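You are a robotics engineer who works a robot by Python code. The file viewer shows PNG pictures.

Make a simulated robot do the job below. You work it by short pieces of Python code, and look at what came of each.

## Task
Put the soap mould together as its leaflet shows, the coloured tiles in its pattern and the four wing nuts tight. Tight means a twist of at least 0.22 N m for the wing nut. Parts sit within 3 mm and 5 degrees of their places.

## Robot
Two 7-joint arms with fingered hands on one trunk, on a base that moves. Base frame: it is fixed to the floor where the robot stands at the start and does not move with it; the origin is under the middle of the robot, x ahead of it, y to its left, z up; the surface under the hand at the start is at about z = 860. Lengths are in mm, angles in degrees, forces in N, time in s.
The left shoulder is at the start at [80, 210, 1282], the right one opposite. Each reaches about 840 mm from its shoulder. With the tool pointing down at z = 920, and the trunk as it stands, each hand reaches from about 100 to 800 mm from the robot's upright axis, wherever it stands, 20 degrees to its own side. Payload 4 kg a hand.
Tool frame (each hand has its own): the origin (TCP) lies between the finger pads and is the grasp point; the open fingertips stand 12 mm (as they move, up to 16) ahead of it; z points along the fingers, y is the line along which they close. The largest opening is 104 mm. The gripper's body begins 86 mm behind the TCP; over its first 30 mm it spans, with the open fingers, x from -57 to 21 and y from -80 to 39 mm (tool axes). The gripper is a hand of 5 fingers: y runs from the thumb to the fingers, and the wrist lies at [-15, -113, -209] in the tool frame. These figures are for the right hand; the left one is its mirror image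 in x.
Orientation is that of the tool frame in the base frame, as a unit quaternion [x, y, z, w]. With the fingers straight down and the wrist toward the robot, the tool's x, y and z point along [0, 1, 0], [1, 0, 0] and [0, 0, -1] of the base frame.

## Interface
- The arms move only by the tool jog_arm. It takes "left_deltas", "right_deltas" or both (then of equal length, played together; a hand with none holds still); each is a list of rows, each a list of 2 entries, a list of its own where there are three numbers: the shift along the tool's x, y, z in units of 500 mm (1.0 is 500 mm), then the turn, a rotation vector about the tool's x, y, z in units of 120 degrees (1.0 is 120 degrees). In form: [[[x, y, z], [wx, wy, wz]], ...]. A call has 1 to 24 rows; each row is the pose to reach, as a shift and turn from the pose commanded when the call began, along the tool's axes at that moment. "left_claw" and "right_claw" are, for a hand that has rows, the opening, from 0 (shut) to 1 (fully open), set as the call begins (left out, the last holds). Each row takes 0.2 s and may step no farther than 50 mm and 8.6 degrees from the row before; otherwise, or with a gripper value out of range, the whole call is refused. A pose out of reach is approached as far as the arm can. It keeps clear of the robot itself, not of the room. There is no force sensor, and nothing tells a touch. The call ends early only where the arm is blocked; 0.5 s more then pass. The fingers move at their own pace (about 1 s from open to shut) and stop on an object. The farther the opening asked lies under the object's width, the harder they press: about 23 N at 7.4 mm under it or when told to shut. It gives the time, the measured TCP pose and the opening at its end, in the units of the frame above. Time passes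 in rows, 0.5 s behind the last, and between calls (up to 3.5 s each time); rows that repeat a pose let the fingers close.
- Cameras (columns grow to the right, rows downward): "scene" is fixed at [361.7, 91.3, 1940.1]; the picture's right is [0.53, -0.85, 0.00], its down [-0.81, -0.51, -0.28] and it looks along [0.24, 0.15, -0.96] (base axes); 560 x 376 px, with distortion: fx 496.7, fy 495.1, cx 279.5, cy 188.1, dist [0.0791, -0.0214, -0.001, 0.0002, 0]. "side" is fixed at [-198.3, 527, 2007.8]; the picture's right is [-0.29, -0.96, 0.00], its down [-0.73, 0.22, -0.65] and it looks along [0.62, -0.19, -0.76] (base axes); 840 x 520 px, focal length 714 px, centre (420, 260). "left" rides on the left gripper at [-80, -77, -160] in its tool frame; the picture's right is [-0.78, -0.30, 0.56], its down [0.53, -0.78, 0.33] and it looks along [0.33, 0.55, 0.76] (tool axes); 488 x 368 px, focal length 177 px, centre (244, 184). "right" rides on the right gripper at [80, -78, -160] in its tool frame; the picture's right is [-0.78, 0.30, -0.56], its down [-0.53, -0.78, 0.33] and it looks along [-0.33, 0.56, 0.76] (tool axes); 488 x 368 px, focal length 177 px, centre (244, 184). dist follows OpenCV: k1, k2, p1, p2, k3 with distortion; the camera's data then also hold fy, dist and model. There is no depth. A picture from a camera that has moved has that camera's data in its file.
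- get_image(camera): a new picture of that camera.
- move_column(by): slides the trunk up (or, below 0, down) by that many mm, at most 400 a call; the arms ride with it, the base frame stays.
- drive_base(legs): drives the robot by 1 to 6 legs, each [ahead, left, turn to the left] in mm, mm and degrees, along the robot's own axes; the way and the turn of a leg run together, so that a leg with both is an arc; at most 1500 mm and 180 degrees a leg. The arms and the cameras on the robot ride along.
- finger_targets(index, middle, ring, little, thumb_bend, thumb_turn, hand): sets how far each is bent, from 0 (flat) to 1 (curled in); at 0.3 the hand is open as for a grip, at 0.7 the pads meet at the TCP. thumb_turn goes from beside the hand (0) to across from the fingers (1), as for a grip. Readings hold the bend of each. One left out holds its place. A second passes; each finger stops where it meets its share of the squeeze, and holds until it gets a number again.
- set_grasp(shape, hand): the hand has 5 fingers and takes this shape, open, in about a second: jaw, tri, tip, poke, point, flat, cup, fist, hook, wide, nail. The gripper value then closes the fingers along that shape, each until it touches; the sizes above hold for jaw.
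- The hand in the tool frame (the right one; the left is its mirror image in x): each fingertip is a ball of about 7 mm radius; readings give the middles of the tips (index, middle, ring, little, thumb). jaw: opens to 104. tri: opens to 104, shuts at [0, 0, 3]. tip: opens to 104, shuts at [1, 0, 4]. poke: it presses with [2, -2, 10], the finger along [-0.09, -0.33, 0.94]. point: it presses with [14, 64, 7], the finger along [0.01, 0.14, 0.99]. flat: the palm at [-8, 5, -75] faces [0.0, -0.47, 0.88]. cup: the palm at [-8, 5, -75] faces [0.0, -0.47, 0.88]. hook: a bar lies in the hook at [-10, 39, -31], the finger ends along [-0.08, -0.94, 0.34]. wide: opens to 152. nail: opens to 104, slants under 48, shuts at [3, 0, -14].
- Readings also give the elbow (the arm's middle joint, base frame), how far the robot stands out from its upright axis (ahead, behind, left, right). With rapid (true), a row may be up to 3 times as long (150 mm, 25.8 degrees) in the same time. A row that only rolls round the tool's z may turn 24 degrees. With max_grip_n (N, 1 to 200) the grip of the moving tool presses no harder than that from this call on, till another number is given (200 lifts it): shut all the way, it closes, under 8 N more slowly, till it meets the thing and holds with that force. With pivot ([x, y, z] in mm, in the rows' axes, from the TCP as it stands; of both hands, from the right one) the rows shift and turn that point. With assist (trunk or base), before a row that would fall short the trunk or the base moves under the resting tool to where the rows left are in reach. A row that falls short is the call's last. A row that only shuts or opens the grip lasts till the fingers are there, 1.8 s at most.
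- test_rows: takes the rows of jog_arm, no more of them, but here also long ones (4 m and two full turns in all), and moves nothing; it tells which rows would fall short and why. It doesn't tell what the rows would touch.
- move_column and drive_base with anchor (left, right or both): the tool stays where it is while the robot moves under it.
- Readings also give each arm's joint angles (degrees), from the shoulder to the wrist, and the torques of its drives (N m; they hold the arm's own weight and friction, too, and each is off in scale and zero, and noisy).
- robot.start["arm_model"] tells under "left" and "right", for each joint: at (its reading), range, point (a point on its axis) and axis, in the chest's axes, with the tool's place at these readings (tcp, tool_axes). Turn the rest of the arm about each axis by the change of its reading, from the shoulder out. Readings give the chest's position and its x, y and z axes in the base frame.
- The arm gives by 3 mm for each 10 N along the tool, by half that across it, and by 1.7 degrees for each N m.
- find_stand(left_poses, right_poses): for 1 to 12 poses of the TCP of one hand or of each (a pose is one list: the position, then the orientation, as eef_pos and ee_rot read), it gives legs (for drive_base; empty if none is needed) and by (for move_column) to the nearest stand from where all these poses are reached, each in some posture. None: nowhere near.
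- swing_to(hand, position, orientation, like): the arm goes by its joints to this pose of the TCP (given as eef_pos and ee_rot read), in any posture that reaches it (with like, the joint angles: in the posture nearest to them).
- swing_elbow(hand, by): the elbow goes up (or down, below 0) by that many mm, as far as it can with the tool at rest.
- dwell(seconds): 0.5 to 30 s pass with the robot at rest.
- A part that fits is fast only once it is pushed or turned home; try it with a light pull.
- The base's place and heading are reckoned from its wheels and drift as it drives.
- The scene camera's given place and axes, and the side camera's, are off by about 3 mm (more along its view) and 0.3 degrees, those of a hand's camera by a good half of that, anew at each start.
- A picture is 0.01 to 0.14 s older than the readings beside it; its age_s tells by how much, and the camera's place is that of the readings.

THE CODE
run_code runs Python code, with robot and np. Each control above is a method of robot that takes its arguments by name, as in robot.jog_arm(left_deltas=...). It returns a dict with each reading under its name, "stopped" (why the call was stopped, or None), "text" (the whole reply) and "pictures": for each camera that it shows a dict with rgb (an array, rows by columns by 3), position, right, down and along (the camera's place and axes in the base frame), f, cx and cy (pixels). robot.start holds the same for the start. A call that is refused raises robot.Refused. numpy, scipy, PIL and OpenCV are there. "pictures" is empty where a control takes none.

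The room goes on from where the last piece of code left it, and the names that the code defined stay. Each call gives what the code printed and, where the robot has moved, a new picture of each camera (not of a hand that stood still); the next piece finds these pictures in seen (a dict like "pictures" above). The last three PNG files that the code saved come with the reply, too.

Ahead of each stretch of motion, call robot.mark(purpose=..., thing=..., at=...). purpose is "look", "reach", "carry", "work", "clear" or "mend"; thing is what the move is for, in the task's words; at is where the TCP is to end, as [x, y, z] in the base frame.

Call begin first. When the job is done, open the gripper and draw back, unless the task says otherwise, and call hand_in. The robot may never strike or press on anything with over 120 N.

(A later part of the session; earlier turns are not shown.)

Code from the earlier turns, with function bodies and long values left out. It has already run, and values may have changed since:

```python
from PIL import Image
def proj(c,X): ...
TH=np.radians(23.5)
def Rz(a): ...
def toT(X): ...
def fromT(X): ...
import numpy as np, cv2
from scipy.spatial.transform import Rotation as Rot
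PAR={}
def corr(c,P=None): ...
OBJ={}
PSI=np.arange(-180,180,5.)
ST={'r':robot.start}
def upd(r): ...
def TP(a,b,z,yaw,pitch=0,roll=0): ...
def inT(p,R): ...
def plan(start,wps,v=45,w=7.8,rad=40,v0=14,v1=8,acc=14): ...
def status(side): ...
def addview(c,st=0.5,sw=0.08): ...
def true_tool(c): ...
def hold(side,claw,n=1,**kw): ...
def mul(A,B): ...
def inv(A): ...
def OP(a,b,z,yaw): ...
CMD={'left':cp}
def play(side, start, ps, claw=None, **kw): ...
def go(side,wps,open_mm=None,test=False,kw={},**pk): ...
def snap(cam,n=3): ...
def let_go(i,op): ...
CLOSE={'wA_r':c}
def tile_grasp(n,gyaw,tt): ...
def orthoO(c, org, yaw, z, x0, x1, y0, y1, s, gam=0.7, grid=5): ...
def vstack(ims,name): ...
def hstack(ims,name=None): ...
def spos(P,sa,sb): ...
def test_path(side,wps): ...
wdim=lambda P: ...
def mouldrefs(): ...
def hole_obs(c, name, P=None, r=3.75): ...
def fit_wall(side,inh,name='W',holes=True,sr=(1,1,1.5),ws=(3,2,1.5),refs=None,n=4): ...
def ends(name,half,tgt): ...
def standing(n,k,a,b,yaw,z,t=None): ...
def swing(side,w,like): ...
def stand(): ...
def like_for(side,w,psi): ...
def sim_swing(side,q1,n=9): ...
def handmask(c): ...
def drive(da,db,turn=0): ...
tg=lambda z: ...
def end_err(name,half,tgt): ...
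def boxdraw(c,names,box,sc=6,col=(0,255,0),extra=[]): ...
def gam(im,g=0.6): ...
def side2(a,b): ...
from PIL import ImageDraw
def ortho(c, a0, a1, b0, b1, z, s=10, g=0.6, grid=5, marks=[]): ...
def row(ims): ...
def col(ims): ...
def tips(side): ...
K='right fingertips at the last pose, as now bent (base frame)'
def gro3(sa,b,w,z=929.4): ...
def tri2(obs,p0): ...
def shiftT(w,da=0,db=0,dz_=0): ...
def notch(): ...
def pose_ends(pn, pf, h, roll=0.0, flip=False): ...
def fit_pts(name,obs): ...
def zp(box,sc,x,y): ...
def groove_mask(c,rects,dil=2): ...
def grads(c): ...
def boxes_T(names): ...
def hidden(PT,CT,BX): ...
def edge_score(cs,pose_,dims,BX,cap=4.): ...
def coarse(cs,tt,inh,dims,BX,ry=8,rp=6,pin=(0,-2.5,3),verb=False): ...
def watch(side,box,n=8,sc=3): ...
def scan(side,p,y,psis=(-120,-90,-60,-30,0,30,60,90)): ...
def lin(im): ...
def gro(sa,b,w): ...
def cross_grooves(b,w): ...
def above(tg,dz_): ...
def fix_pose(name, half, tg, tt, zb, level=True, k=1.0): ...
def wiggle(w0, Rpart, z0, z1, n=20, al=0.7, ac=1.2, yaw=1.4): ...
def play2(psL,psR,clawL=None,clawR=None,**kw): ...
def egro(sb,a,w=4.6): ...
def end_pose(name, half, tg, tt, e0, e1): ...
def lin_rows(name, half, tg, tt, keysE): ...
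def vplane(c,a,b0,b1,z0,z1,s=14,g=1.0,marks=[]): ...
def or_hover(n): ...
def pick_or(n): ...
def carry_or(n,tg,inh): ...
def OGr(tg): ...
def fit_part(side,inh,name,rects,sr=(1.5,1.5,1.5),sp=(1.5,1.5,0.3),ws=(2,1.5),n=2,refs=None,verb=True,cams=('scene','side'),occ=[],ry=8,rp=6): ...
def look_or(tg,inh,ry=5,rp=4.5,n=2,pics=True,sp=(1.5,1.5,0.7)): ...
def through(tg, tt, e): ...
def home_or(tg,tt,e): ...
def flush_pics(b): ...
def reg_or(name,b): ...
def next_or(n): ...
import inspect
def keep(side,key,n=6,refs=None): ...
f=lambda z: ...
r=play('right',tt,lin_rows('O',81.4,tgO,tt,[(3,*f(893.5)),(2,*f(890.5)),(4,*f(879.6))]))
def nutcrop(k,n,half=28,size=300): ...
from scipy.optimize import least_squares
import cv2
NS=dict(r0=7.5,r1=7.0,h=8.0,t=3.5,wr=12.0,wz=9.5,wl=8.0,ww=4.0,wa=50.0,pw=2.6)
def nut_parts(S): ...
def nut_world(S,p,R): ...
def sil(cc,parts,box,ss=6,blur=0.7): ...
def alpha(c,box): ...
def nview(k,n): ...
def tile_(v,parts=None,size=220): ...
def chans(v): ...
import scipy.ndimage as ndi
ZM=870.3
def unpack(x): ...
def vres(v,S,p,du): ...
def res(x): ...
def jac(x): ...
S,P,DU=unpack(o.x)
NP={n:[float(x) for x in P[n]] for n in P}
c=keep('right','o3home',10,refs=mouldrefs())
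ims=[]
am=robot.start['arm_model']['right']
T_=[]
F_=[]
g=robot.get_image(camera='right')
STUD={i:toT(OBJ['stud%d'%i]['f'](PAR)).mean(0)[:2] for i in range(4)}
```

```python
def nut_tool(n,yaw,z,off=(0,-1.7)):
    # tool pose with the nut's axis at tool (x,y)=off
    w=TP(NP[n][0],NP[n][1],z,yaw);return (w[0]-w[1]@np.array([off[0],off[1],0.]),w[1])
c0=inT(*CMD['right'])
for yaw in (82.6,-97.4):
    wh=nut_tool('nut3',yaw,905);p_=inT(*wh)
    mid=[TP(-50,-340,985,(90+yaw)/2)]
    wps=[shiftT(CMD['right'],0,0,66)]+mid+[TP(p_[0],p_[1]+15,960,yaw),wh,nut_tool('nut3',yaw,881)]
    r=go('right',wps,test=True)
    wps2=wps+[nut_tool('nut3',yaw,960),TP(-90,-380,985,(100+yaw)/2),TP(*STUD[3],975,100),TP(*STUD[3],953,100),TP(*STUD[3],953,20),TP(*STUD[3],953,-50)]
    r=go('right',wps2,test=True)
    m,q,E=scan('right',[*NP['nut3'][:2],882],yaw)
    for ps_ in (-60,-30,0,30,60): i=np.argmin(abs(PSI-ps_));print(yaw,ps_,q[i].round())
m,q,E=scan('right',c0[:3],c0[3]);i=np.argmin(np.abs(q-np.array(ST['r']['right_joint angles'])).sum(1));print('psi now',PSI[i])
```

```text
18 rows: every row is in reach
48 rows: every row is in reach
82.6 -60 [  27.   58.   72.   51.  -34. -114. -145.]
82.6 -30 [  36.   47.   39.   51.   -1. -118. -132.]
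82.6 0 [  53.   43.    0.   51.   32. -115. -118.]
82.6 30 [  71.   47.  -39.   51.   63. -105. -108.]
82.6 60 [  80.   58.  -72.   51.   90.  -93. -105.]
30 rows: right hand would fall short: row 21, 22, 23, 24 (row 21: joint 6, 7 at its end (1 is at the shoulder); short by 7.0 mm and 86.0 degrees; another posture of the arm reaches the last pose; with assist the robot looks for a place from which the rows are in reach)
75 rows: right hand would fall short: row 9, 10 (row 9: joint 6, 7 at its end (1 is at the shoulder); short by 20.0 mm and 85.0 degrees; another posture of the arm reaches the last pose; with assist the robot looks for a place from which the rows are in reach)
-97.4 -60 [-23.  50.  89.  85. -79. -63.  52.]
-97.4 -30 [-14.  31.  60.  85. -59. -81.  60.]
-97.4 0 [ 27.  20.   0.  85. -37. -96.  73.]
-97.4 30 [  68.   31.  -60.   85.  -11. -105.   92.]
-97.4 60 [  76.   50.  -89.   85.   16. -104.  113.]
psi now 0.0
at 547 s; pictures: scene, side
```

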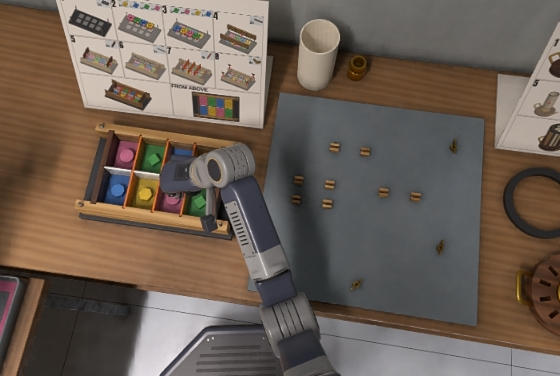

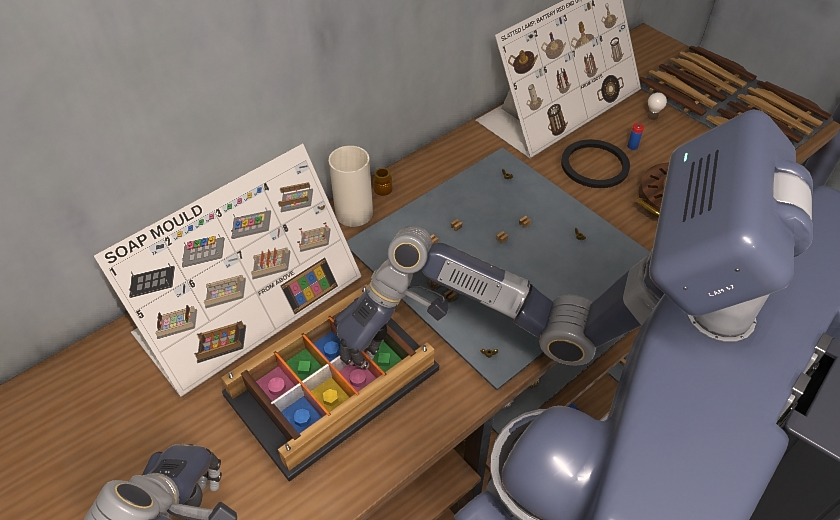

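```python
yaw=82.6;wh=nut_tool('nut3',yaw,903);p_=inT(*wh)
robot.mark(purpose='clear',thing='orange cross divider',at=[float(x) for x in shiftT(CMD['right'],0,0,66)[0]])
hold('right',10)
ps=plan(CMD['right'],[shiftT(CMD['right'],0,0,66),TP(-50,-340,985,86),TP(p_[0],p_[1]+15,960,yaw),wh],v0=8,v1=6)
k=next(i for i,p in enumerate(ps) if p[0][2]>965)+1;print(len(ps),k)
s0=CMD['right'];r=play('right',s0,ps[:k])
robot.mark(purpose='reach',thing='wing nut',at=[float(x) for x in nut_tool('nut3',yaw,881)[0]])
r=play('right',ps[k-1],ps[k:],22/104);status('right');print(r['right_fingertips'])
c=keep('right','n3h',8)
cc=corr(c,PAR);u=proj(cc,fromT(np.array([*NP['nut3'][:2],877.])))[0];print(u,inT(*true_tool(c)))
def nutshow(c,pose,m=35,sc=10,extra=[],g=.7):
    cc=corr(c,PAR);u=proj(cc,pose[0]+pose[1]@[0,0,7.])[0].astype(int);b=np.array([u[0]-m,u[1]-m,u[0]+m,u[1]+m])
    im=gam(Image.fromarray(np.clip(np.asarray(c['rgb']),0,255).astype(np.uint8)).crop(tuple(b)).resize((2*m*sc,2*m*sc),Image.BICUBIC),g);ov=im.copy();dr=ImageDraw.Draw(ov)
    for P,cl in [(P,(0,255,0)) for P in nut_world(NS,*pose)]+[(P,(255,0,0)) for P in extra]:
        uu=(proj(cc,P)-b[:2]+.5)*sc;h=cv2.convexHull(uu.astype(np.float32)).reshape(-1,2);dr.line([tuple(q) for q in np.r_[h,h[:1]]],fill=cl)
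    th=np.linspace(0,2*np.pi,25)
    for r_ in (3,NS['r1']): dr.line([tuple(q) for q in (proj(cc,pose[0]+np.c_[r_*np.cos(th),r_*np.sin(th),NS['h']+0*th]@pose[1].T)-b[:2]+.5)*sc],fill=(0,255,255))
    return side2(im,ov)
def balls(tool,ft,idx=(0,1,4)):
    U=np.random.RandomState(0).randn(300,3);U/=np.linalg.norm(U,axis=1)[:,None]
    return [tool[0]+tool[1]@np.array(ft[i])+U*(8 if i==4 else 7) for i in idx]
nutshow(c,OP(*NP['nut3'][:2],ZM,NP['nut3'][2]),extra=balls(true_tool(c),r['right_fingertips'])).save('a.png')
```

```text
18 3
t=552.8 right T [ -64.59 -613.96  903.7    82.48    0.08   -0.14] w 19.3 q [75.0, 50.7, -48.9, 55.2, 71.5, -104.1, -104.0] elbowT [-334. -606. 1079.] stopped None
[[7.9, 17.8, 4.8], [-9.0, 18.1, 3.7], [-26.2, -7.1, -56.1], [-36.3, -9.2, -61.1], [-0.7, -18.5, 2.4]]
[227.51 226.74] [ -66.46 -611.25  904.53   82.4     0.18   -0.02]
at 553 s; pictures: scene, right, side, a.png
```

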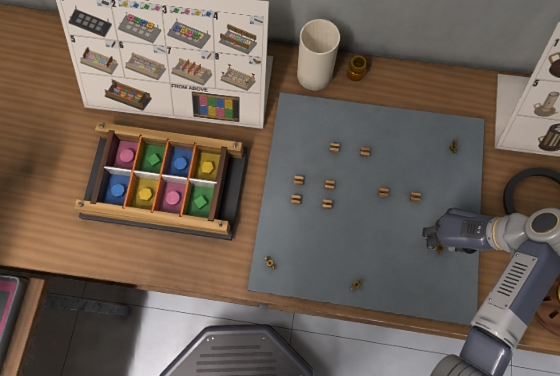

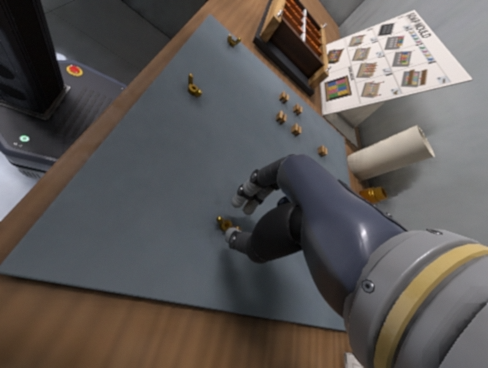

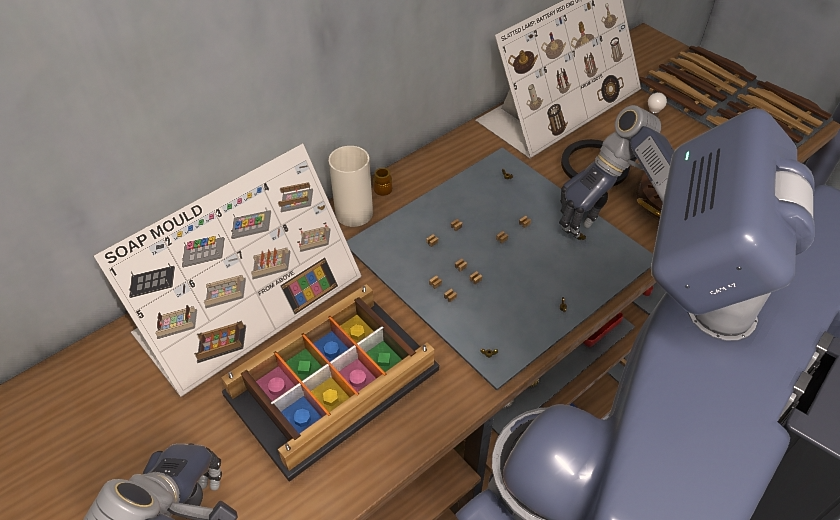

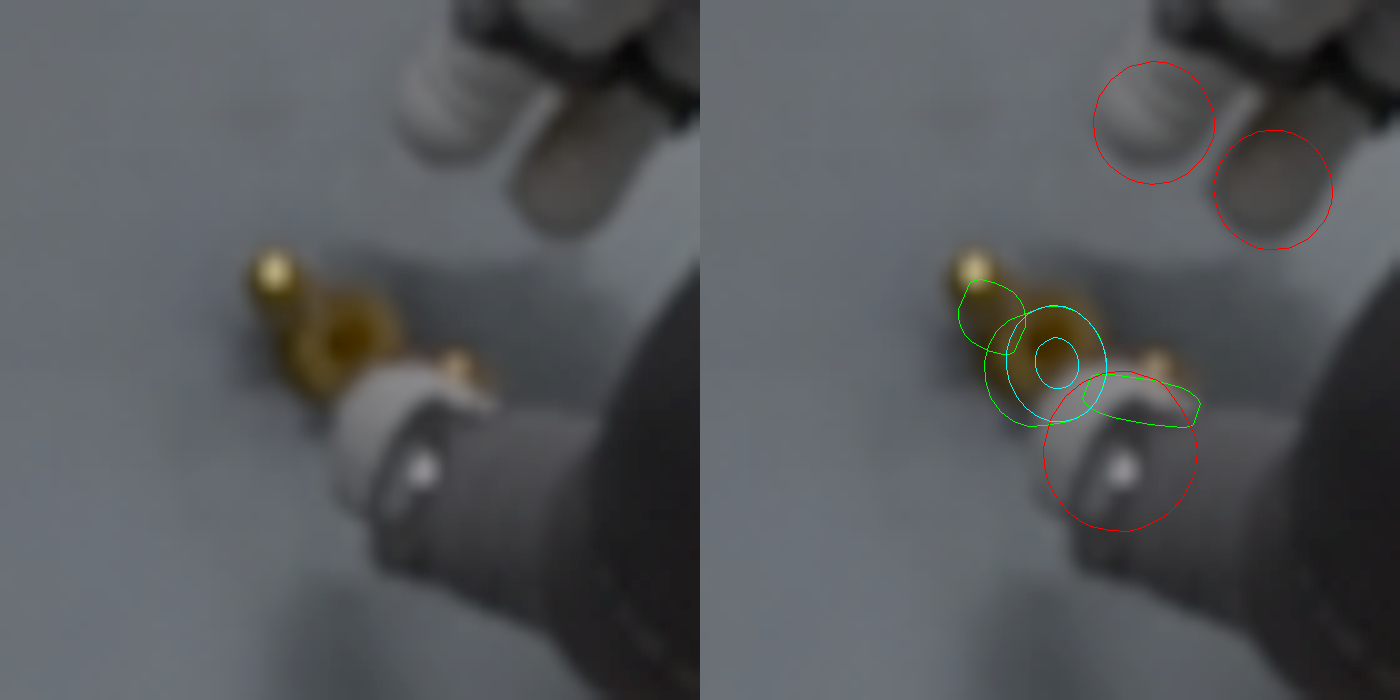

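```python
print([k for k in c.keys()])
def rotT(R,ra,rb,yaw): return Rz(TH)@Rot.from_rotvec(np.radians([ra,rb,yaw])).as_matrix()@Rz(TH).T@R
def fit_nut_mat(c,p0,tool,ft,m=20):
    cc=corr(c,PAR);u=proj(cc,fromT(np.array([p0[0],p0[1],877.])))[0].astype(int);box=np.array([u[0]-m,u[1]-m,u[0]+m,u[1]+m])
    v=dict(k='x',n='x',c=c,cc=cc,box=box,al=alpha(c,box));chans(v)
    x=np.asarray(c['rgb']).astype(float)[box[1]:box[3],box[0]:box[2]]
    th=np.array(ft[4]);occ=np.zeros(v['w'].shape)
    for t_ in (0,6,12,18):
        B=balls(tool,[0,0,0,0,th+np.array([0,-0.6,-0.8])*t_],(4,))[0];occ=np.maximum(occ,sil(cc,[B],box,blur=.5))
    w=~ndi.binary_dilation(occ>0.3,iterations=2)
    def res(p):
        s=sil(cc,nut_world(NS,*OP(p[0],p[1],ZM,p[2])),box,blur=.9);y=np.clip(v['ch'],0,1.1);g=(s*y*w).sum()/(s*s*w).sum()
        return np.r_[(s-y/g)[w],(p[2]-p0[2])*0.15]
    o=least_squares(res,np.array(p0,float),diff_step=None,jac=lambda p:np.stack([(res(p+d)-res(p-d))/(2*d.sum()) for d in np.diag([.25,.25,2])],1),loss='soft_l1',f_scale=.3,max_nfev=15)
    return o.x
tt=true_tool(c);p=fit_nut_mat(c,NP['nut3'],tt,r['right_fingertips']);print(p,NP['nut3'],'in tool',mul(inv(tt),OP(p[0],p[1],ZM,p[2]))[0])
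nutshow(c,OP(p[0],p[1],ZM,p[2]),extra=balls(tt,r['right_fingertips'])).save('a.png')
```

```text
['position', 'right', 'down', 'along', 'f', 'cx', 'cy', 'age_s', 'rgb', 'f32', 'name', 'vid', 'tool', 'tips', 'read', 'mask']
[ -66.77 -612.62   -7.89] [-65.14014030543072, -615.393525679983, -7.377820778730277] in tool [ 0.24 -1.4  34.23]
at 553 s; pictures: a.png
```

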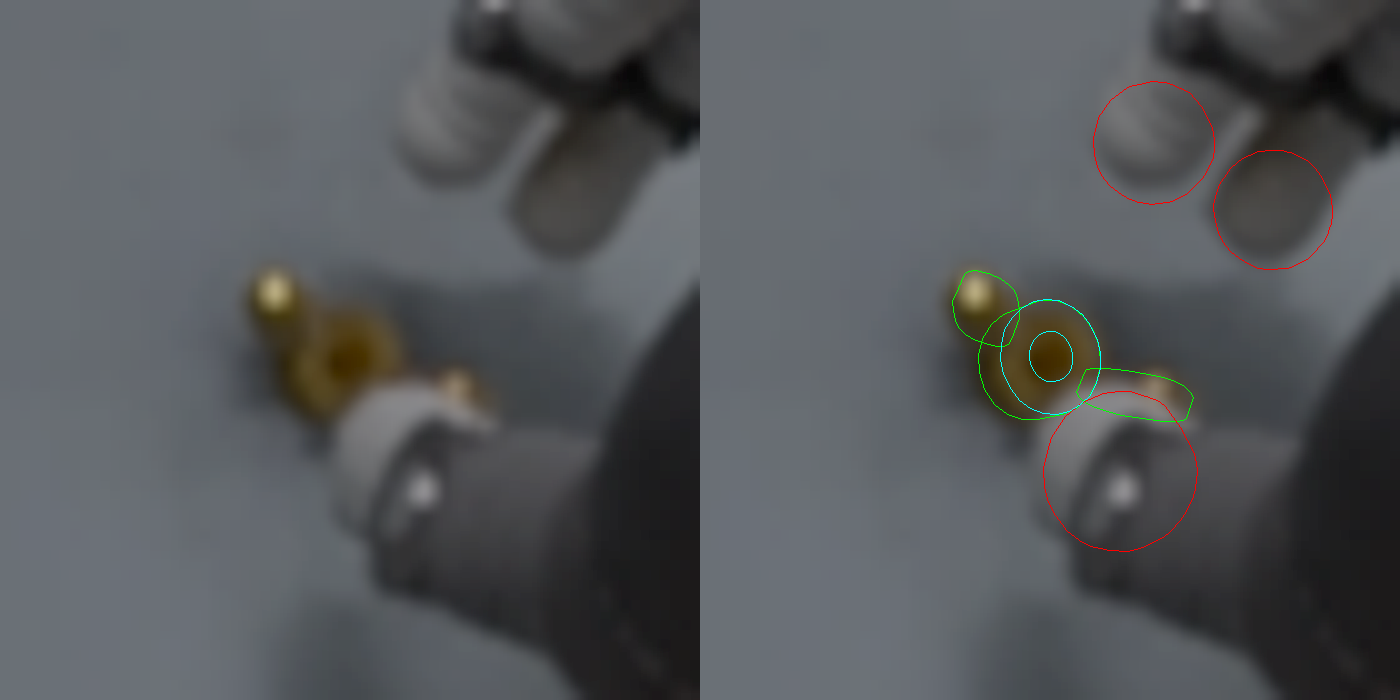

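```python
s0=CMD['right'];print(inT(*s0))
r=play('right',s0,[shiftT(s0,0,0,-d) for d in (5,11,16,19.5,22,23.3)]);status('right');print(r['right_fingertips'],r['right_joint torques'],inT(*CMD['right']))
c=snap('right',8);handmask(c);addview(c,1.5,0.15);tt=true_tool(c);print(inT(*tt));CLOSE['n3d']=c
p=fit_nut_mat(c,NP['nut3'],tt,r['right_fingertips']);print(p,NP['nut3'],'in tool',mul(inv(tt),OP(p[0],p[1],ZM,p[2]))[0])
nutshow(c,OP(p[0],p[1],ZM,p[2]),extra=balls(tt,r['right_fingertips'])).save('a.png')
```

```text
[ -64.92 -613.71  903.     82.6     0.      0.  ]
t=554.1 right T [ -66.31 -613.65  880.3    82.48    0.08   -0.14] w 19.7 q [74.6, 49.3, -49.3, 52.7, 70.3, -101.8, -106.7] elbowT [-337. -604. 1076.] stopped None
[[8.0, 18.1, 4.4], [-9.0, 18.1, 3.7], [-26.2, -7.1, -56.1], [-36.3, -9.2, -61.1], [-0.7, -18.5, 2.4]] [-0.76, 8.91, 0.79, 3.1, 0.46, 0.07, -0.15] [ -64.92 -613.71  879.7    82.6     0.      0.  ]
[ -67.13 -613.06  881.18   82.62   -0.05   -0.13]
[ -65.95 -616.17   -9.29] [-65.14014030543072, -615.393525679983, -7.377820778730277] in tool [-1.57 -2.9  10.88]
at 554 s; pictures: scene, right, side, a.png
```

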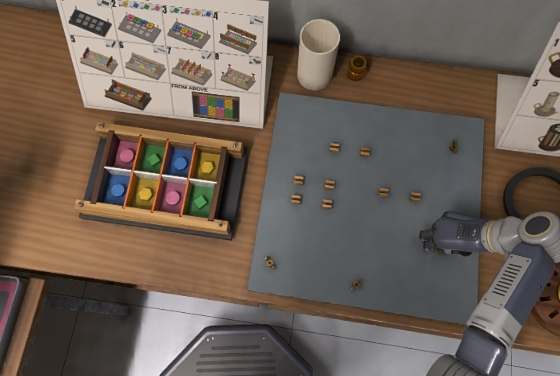

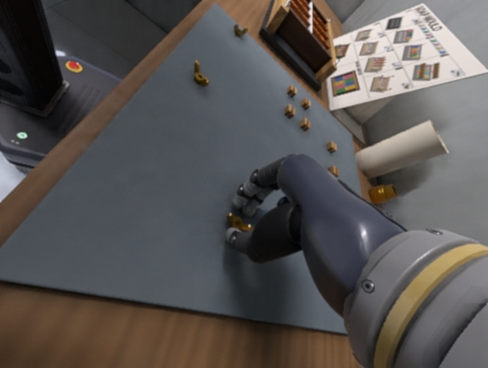

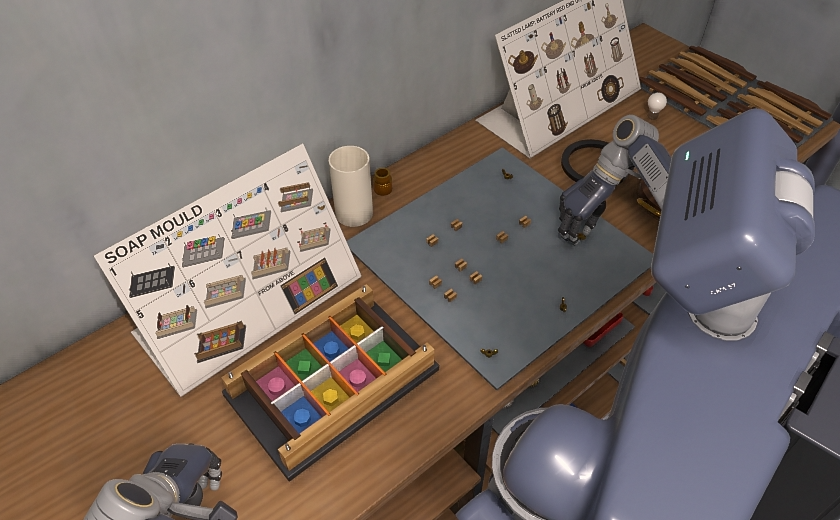

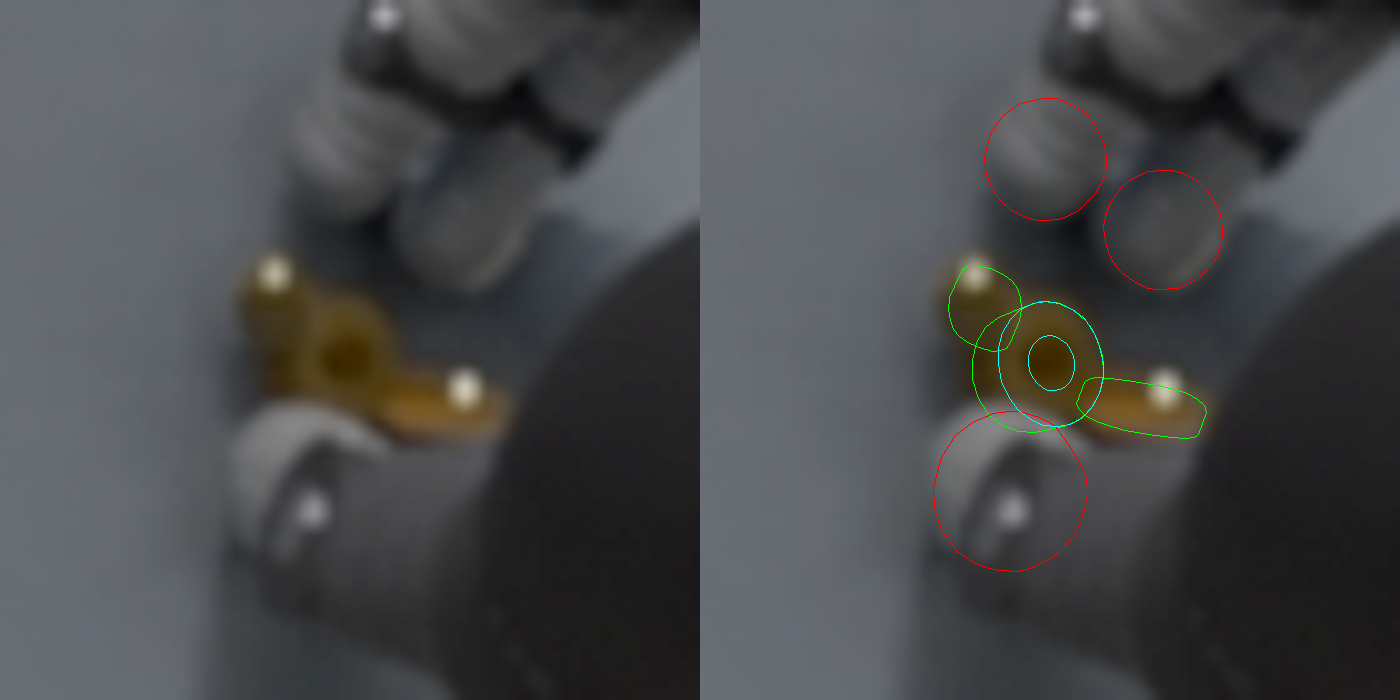

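```python
s0=CMD['right']
r=play('right',s0,[shiftT(s0,1.0,-0.5,-1.0)]*5,0,max_grip_n=7);status('right');print(r['right_fingertips'],r['right_bend'],r['right_joint torques'],inT(*CMD['right']))
c=snap('right',8);handmask(c);addview(c,1.5,0.15);tt=true_tool(c);print(inT(*tt));CLOSE['n3g']=c
p=fit_nut_mat(c,p,tt,r['right_fingertips']);print(p,NP['nut3'],'in tool',mul(inv(tt),OP(p[0],p[1],ZM,p[2]))[0])
nutshow(c,OP(p[0],p[1],ZM,p[2]),extra=balls(tt,r['right_fingertips'])).save('a.png')
```

```text
t=555.6 right T [ -63.52 -614.76  879.4    82.48    0.08   -0.14] w 4.6 q [74.2, 49.5, -49.2, 52.1, 70.3, -101.6, -106.9] elbowT [-333. -601. 1077.] stopped None
[[9.2, 7.9, 4.0], [-9.0, 11.6, 3.9], [-25.0, -7.0, -60.6], [-35.7, -8.0, -66.1], [-0.7, -10.0, 3.4]] [0.69, 0.67, 0.98, 0.99, 0.68, 1.0] [-0.42, 8.86, 0.47, 3.4, 0.48, 0.0, -0.11] [ -63.92 -614.21  878.7    82.6     0.      0.  ]
[ -65.58 -614.88  881.58   82.5    -0.04   -0.23]
[ -63.79 -611.79   -1.97] [-65.14014030543072, -615.393525679983, -7.377820778730277] in tool [-1.37  3.34 11.27]
at 556 s; pictures: scene, right, side, a.png
```

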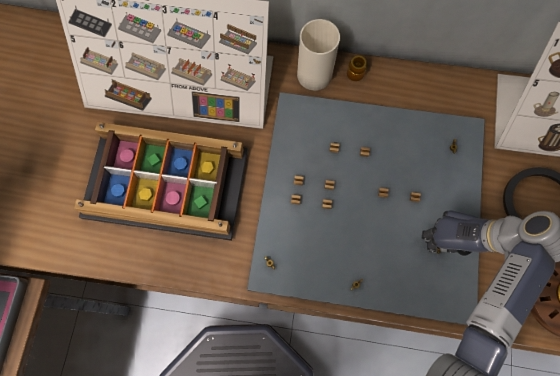

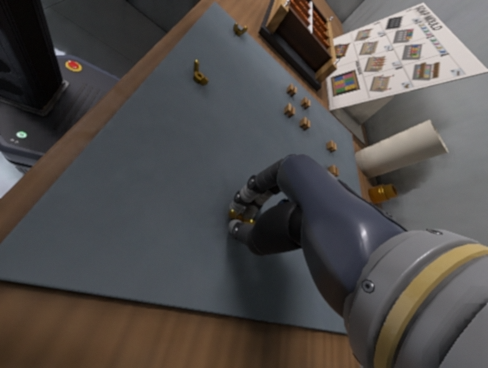

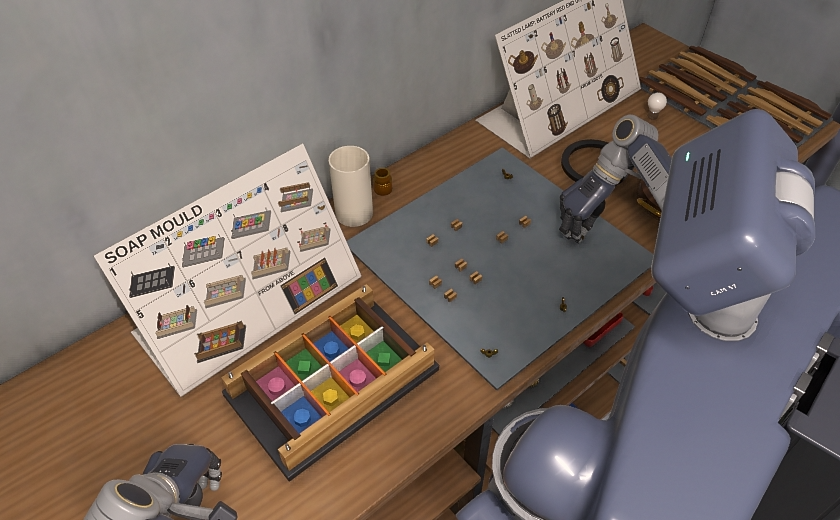

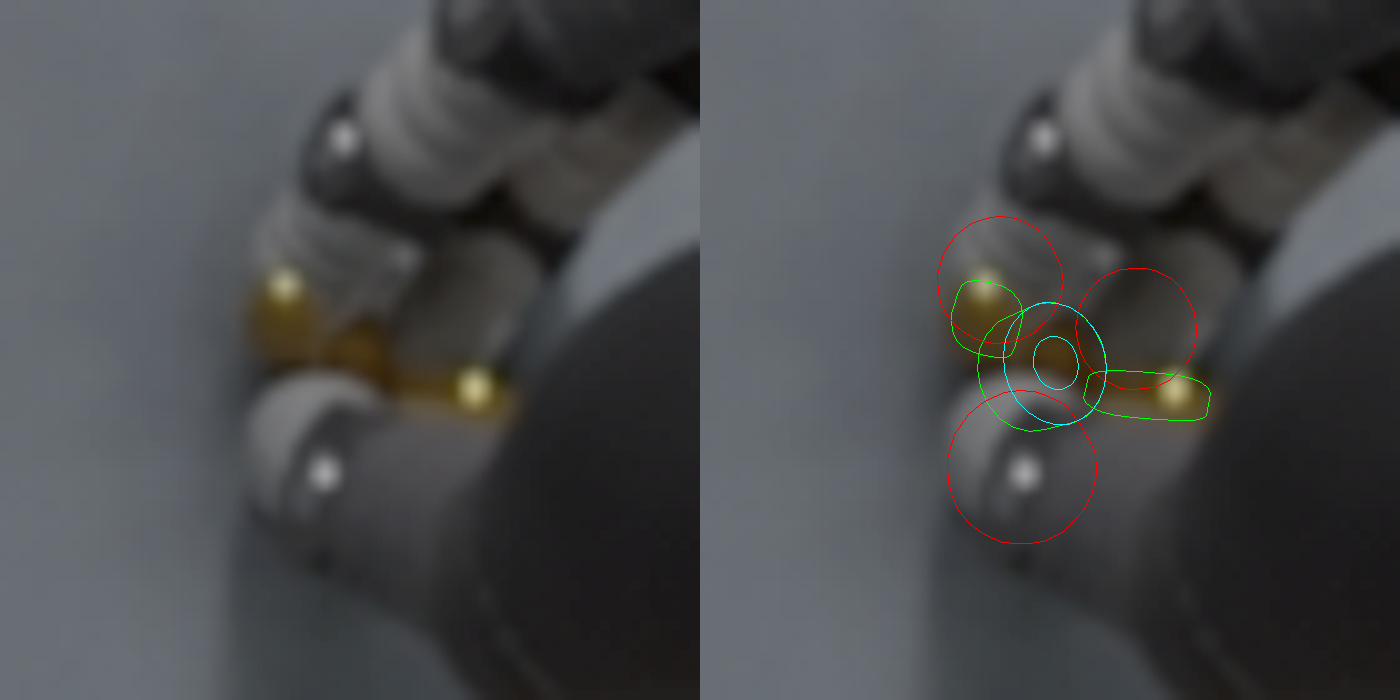

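```python
robot.mark(purpose='carry',thing='wing nut',at=[float(x) for x in TP(*STUD[3],952,100)[0]])
s0=CMD['right']
r=play('right',s0,[shiftT(s0,0,0,d) for d in (3,8,15)]);status('right');print(r['right_fingertips'],r['right_bend'],r['right_joint torques'],inT(*CMD['right']))
c=snap('right',8);handmask(c);addview(c,1.5,0.15);tt=true_tool(c);print(inT(*tt));CLOSE['n3l']=c
inN=mul(inv(true_tool(CLOSE['n3g'])),OP(p[0],p[1],ZM,p[2]))
a=nutshow(c,mul(tt,inN),m=25,sc=14,extra=balls(tt,r['right_fingertips']));a.save('a.png')
def crop(c,box,sc,g=.7): return gam(Image.fromarray(np.clip(np.asarray(c['rgb']),0,255).astype(np.uint8)).crop(box).resize(((box[2]-box[0])*sc,(box[3]-box[1])*sc),Image.BICUBIC),g)
side2(crop(CLOSE['n3g'],(215,192,265,242),14),crop(c,(215,192,265,242),14)).save('b.png')
d=snap('side',8);u=proj(corr(d,PAR),tt[0])[0].astype(int);nutshow(d,mul(tt,inN),m=20,sc=16,extra=balls(tt,r['right_fingertips'])).save('c.png')
```

```text
t=556.7 right T [ -64.06 -613.76  894.     82.48    0.08   -0.14] w 4.2 q [74.4, 50.1, -48.6, 53.8, 70.6, -103.1, -105.3] elbowT [-335. -604. 1077.] stopped None
[[8.1, 6.1, 3.1], [-8.6, 7.8, 3.6], [-24.8, -5.1, -65.3], [-37.5, -5.9, -69.7], [0.0, -5.7, 1.9]] [0.7, 0.7, 1.0, 1.0, 0.72, 1.0] [-0.34, 9.85, 1.16, 3.68, 0.91, -0.27, -0.07] [ -63.92 -614.21  893.7    82.6     0.      0.  ]
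[ -65.25 -613.65  894.58   82.52    0.09   -0.15]
at 557 s; pictures: scene, right, side, a.png, b.png, c.png
```

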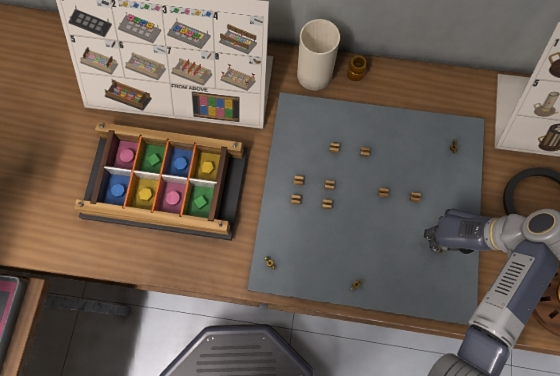

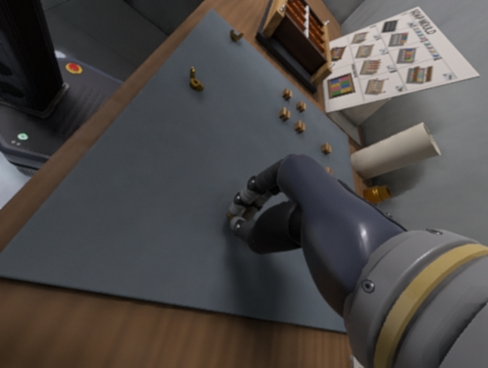

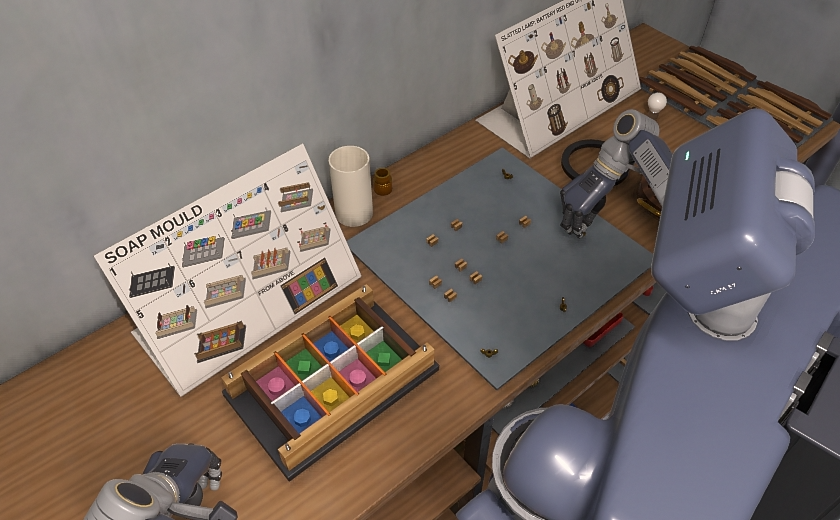

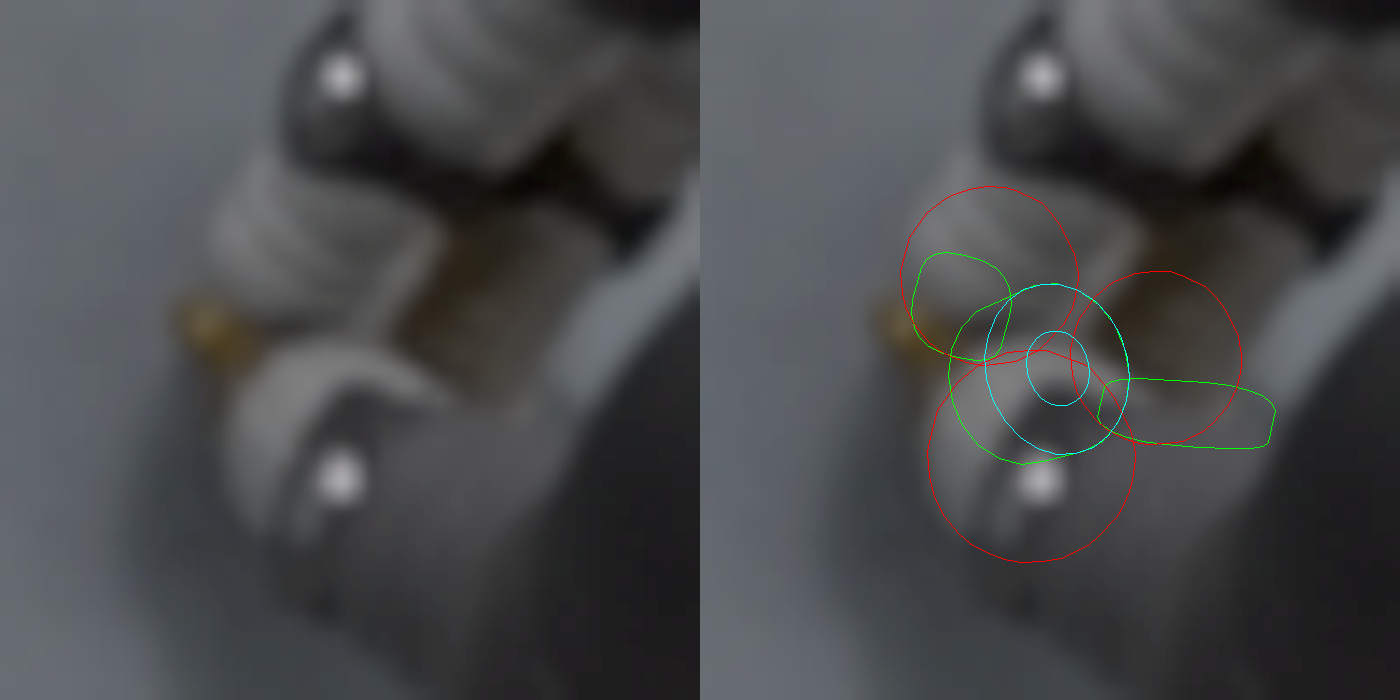

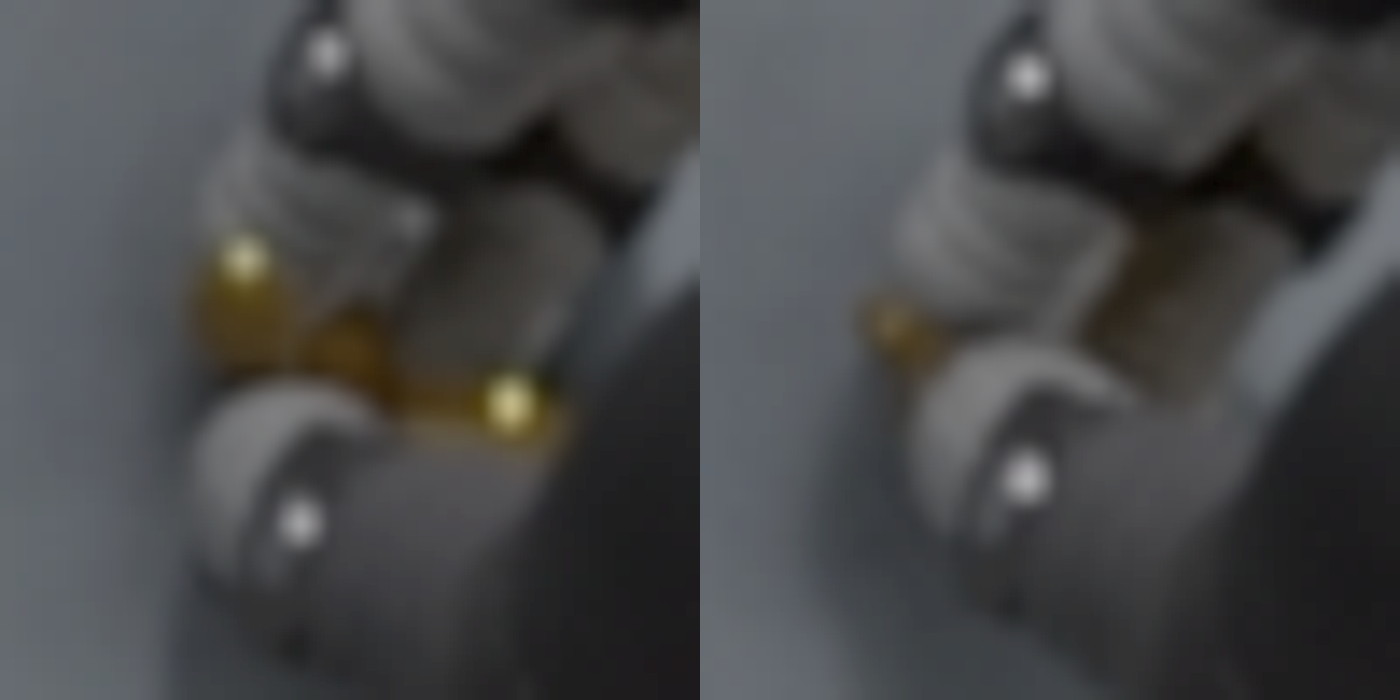

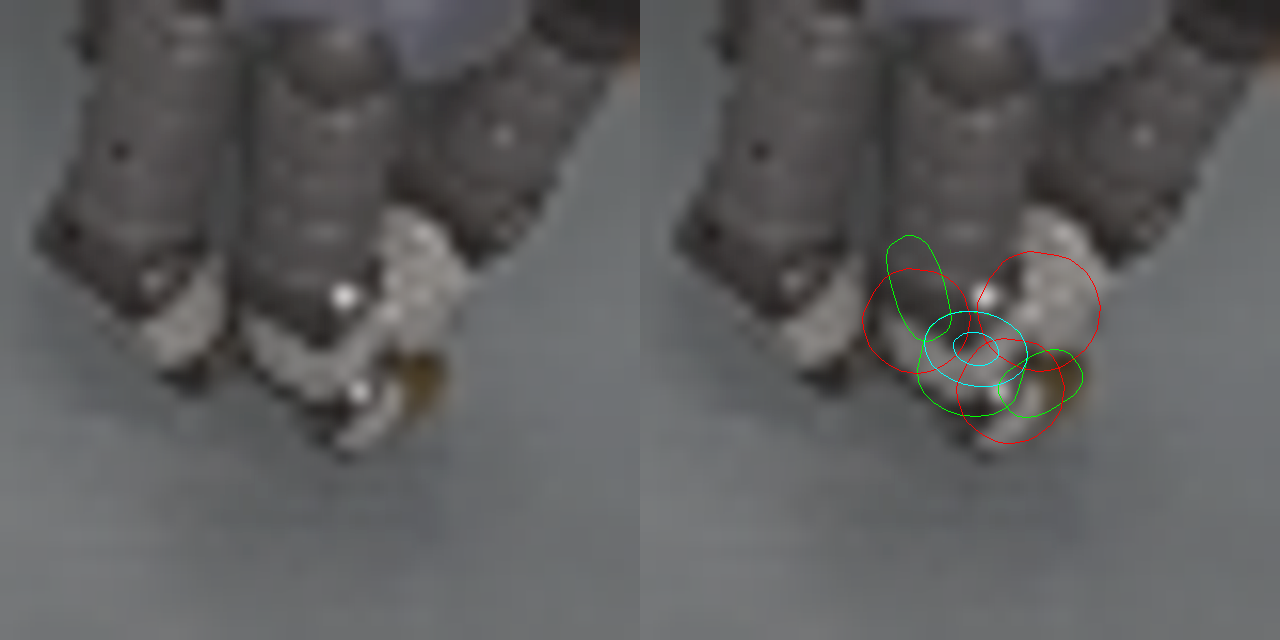

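```python
NP['nut3']=[-64.0,-612.5,-3.0]
wh=nut_tool('nut3',87,910,off=(12.3,0))
robot.mark(purpose='mend',thing='wing nut',at=[float(x) for x in wh[0]])
s0=CMD['right'];r=play('right',s0,[shiftT(s0,0,0,6),shiftT(s0,3,0,13),wh],24/104)
r=upd(robot.set_grasp(shape='tip',hand='right'));status('right');print(r['right_fingertips'],r['right_bend'])
c=snap('right',8);handmask(c);addview(c,1.5,0.15);tt=true_tool(c);print(inT(*tt));CLOSE['n3h2']=c
p=fit_nut_mat(c,NP['nut3'],tt,r['right_fingertips']);print(p,NP['nut3'],'in tool',mul(inv(tt),OP(p[0],p[1],ZM,p[2]))[0])
nutshow(c,OP(p[0],p[1],ZM,p[2]),extra=balls(tt,r['right_fingertips'],(0,4))).save('a.png')
row([nutshow(snap(k,6),OP(p[0],p[1],ZM,p[2]),m=16,sc=12) for k in('scene','side')]).save('b.png')
```

```text
t=558.8 right T [ -52.35 -613.4   908.9    87.12   -0.03   -0.11] w 97.7 q [71.0, 53.7, -48.1, 50.5, 71.9, -105.4, -107.6] elbowT [-315. -606. 1092.] stopped None
[[1.5, 58.5, 1.8], [-8.6, -4.1, -44.9], [-25.1, -7.4, -55.1], [-36.1, -7.0, -62.4], [0.1, -59.2, 2.2]] [0.31, 0.92, 0.95, 0.96, 0.33, 0.97]
[ -51.89 -612.17  910.74   86.91   -0.1    -0.17]
[ -61.91 -610.15  -20.74] [-64.0, -612.5, -3.0] in tool [10.06  1.61 40.45]
at 561 s; pictures: scene, right, side, a.png, b.png
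```

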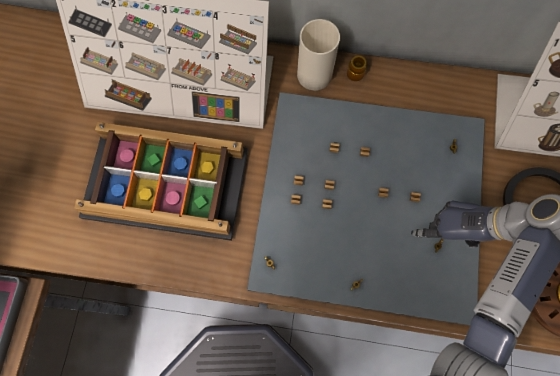

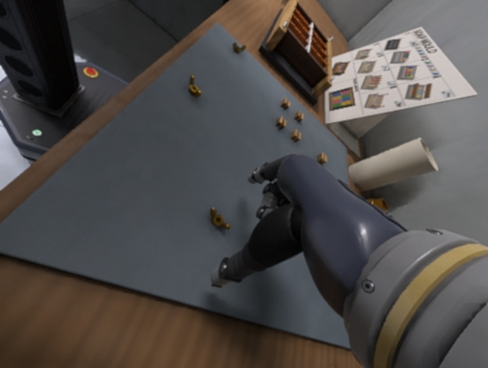

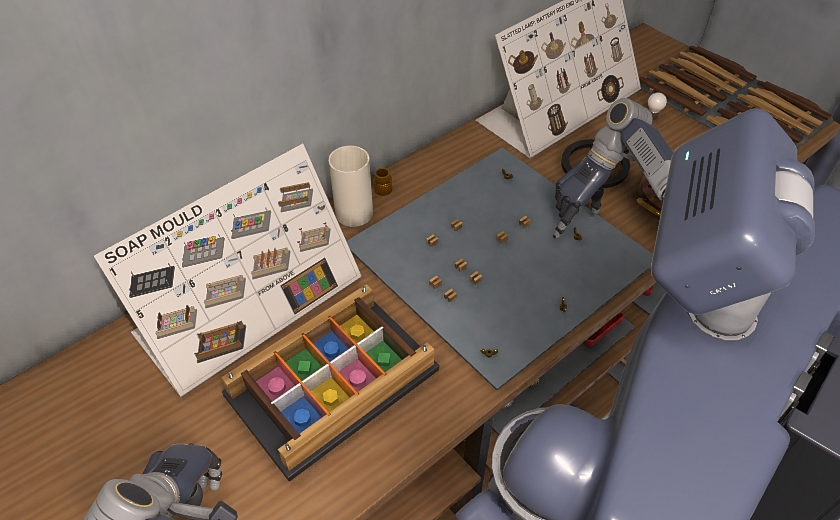

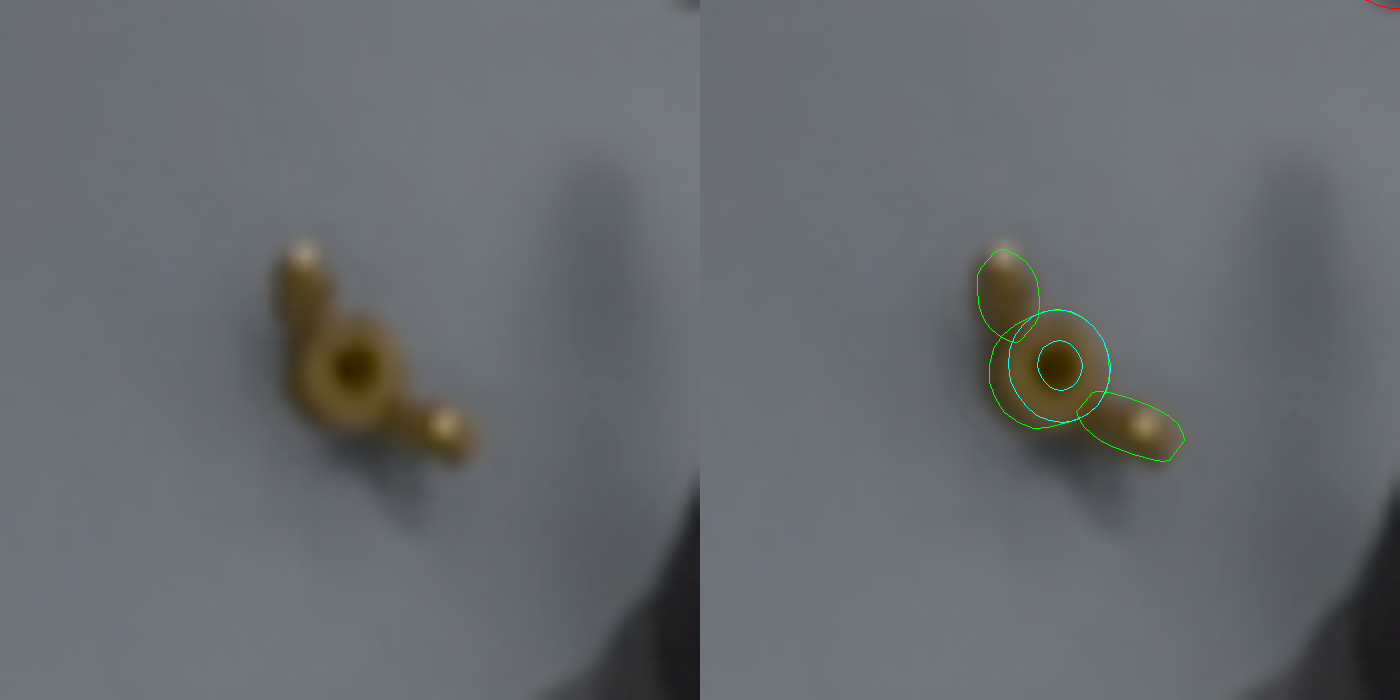

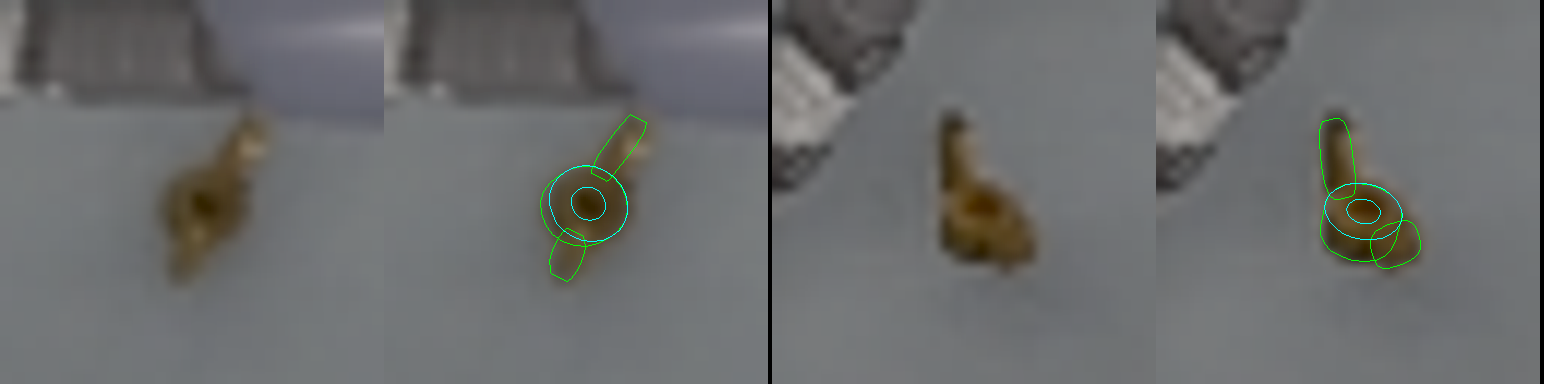

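```python
for _ in range(3): p=fit_nut_mat(c,p,tt,r['right_fingertips'])
print(p);NP['nut3']=list(p)
yaw=p[2]+90;w=nut_tool('nut3',yaw,884.0,off=(12.7,-0.5))
robot.mark(purpose='reach',thing='wing nut',at=[float(x) for x in w[0]])
ps=plan(tt,[shiftT(w,0,0,18),w],v=8,v0=4,v1=3,acc=3,rad=8);print(len(ps))
r=play('right',tt,ps,15/104,max_grip_n=200);status('right');print(r['right_fingertips'],r['right_bend'])
c=snap('right',8);handmask(c);addview(c,1.5,0.15);tt=true_tool(c);print(inT(*tt),inT(*w));CLOSE['n3d2']=c
p=fit_nut_mat(c,NP['nut3'],tt,r['right_fingertips']);print(p,NP['nut3'],'in tool',mul(inv(tt),OP(p[0],p[1],ZM,p[2]))[0])
nutshow(c,OP(p[0],p[1],ZM,p[2]),m=25,sc=14,extra=balls(tt,r['right_fingertips'],(0,4))).save('a.png')
```

```text
[ -61.94 -610.15  -21.06]
6
t=563.0 right T [ -49.31 -615.7   883.9    69.02    0.09    0.21] w 17.9 q [75.6, 47.2, -46.9, 55.5, 69.5, -96.0, -95.3] elbowT [-343. -595. 1066.] stopped None
[[1.4, 10.0, 3.0], [-8.4, -4.2, -48.2], [-25.8, -6.9, -56.1], [-36.1, -7.0, -62.4], [-0.2, -14.1, 1.4]] [0.69, 0.93, 0.95, 0.96, 0.63, 1.0]
[ -49.41 -613.93  883.73   69.2     0.05    0.06] [ -49.91 -614.25  884.     68.94    0.      0.  ]
[ -61.75 -610.63  -20.33] [np.float64(-61.941065394080034), np.float64(-610.1475896226732), np.float64(-21.063638869858163)] in tool [12.7  -1.32 13.42]
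at 563 s; pictures: scene, right, side, a.png
```

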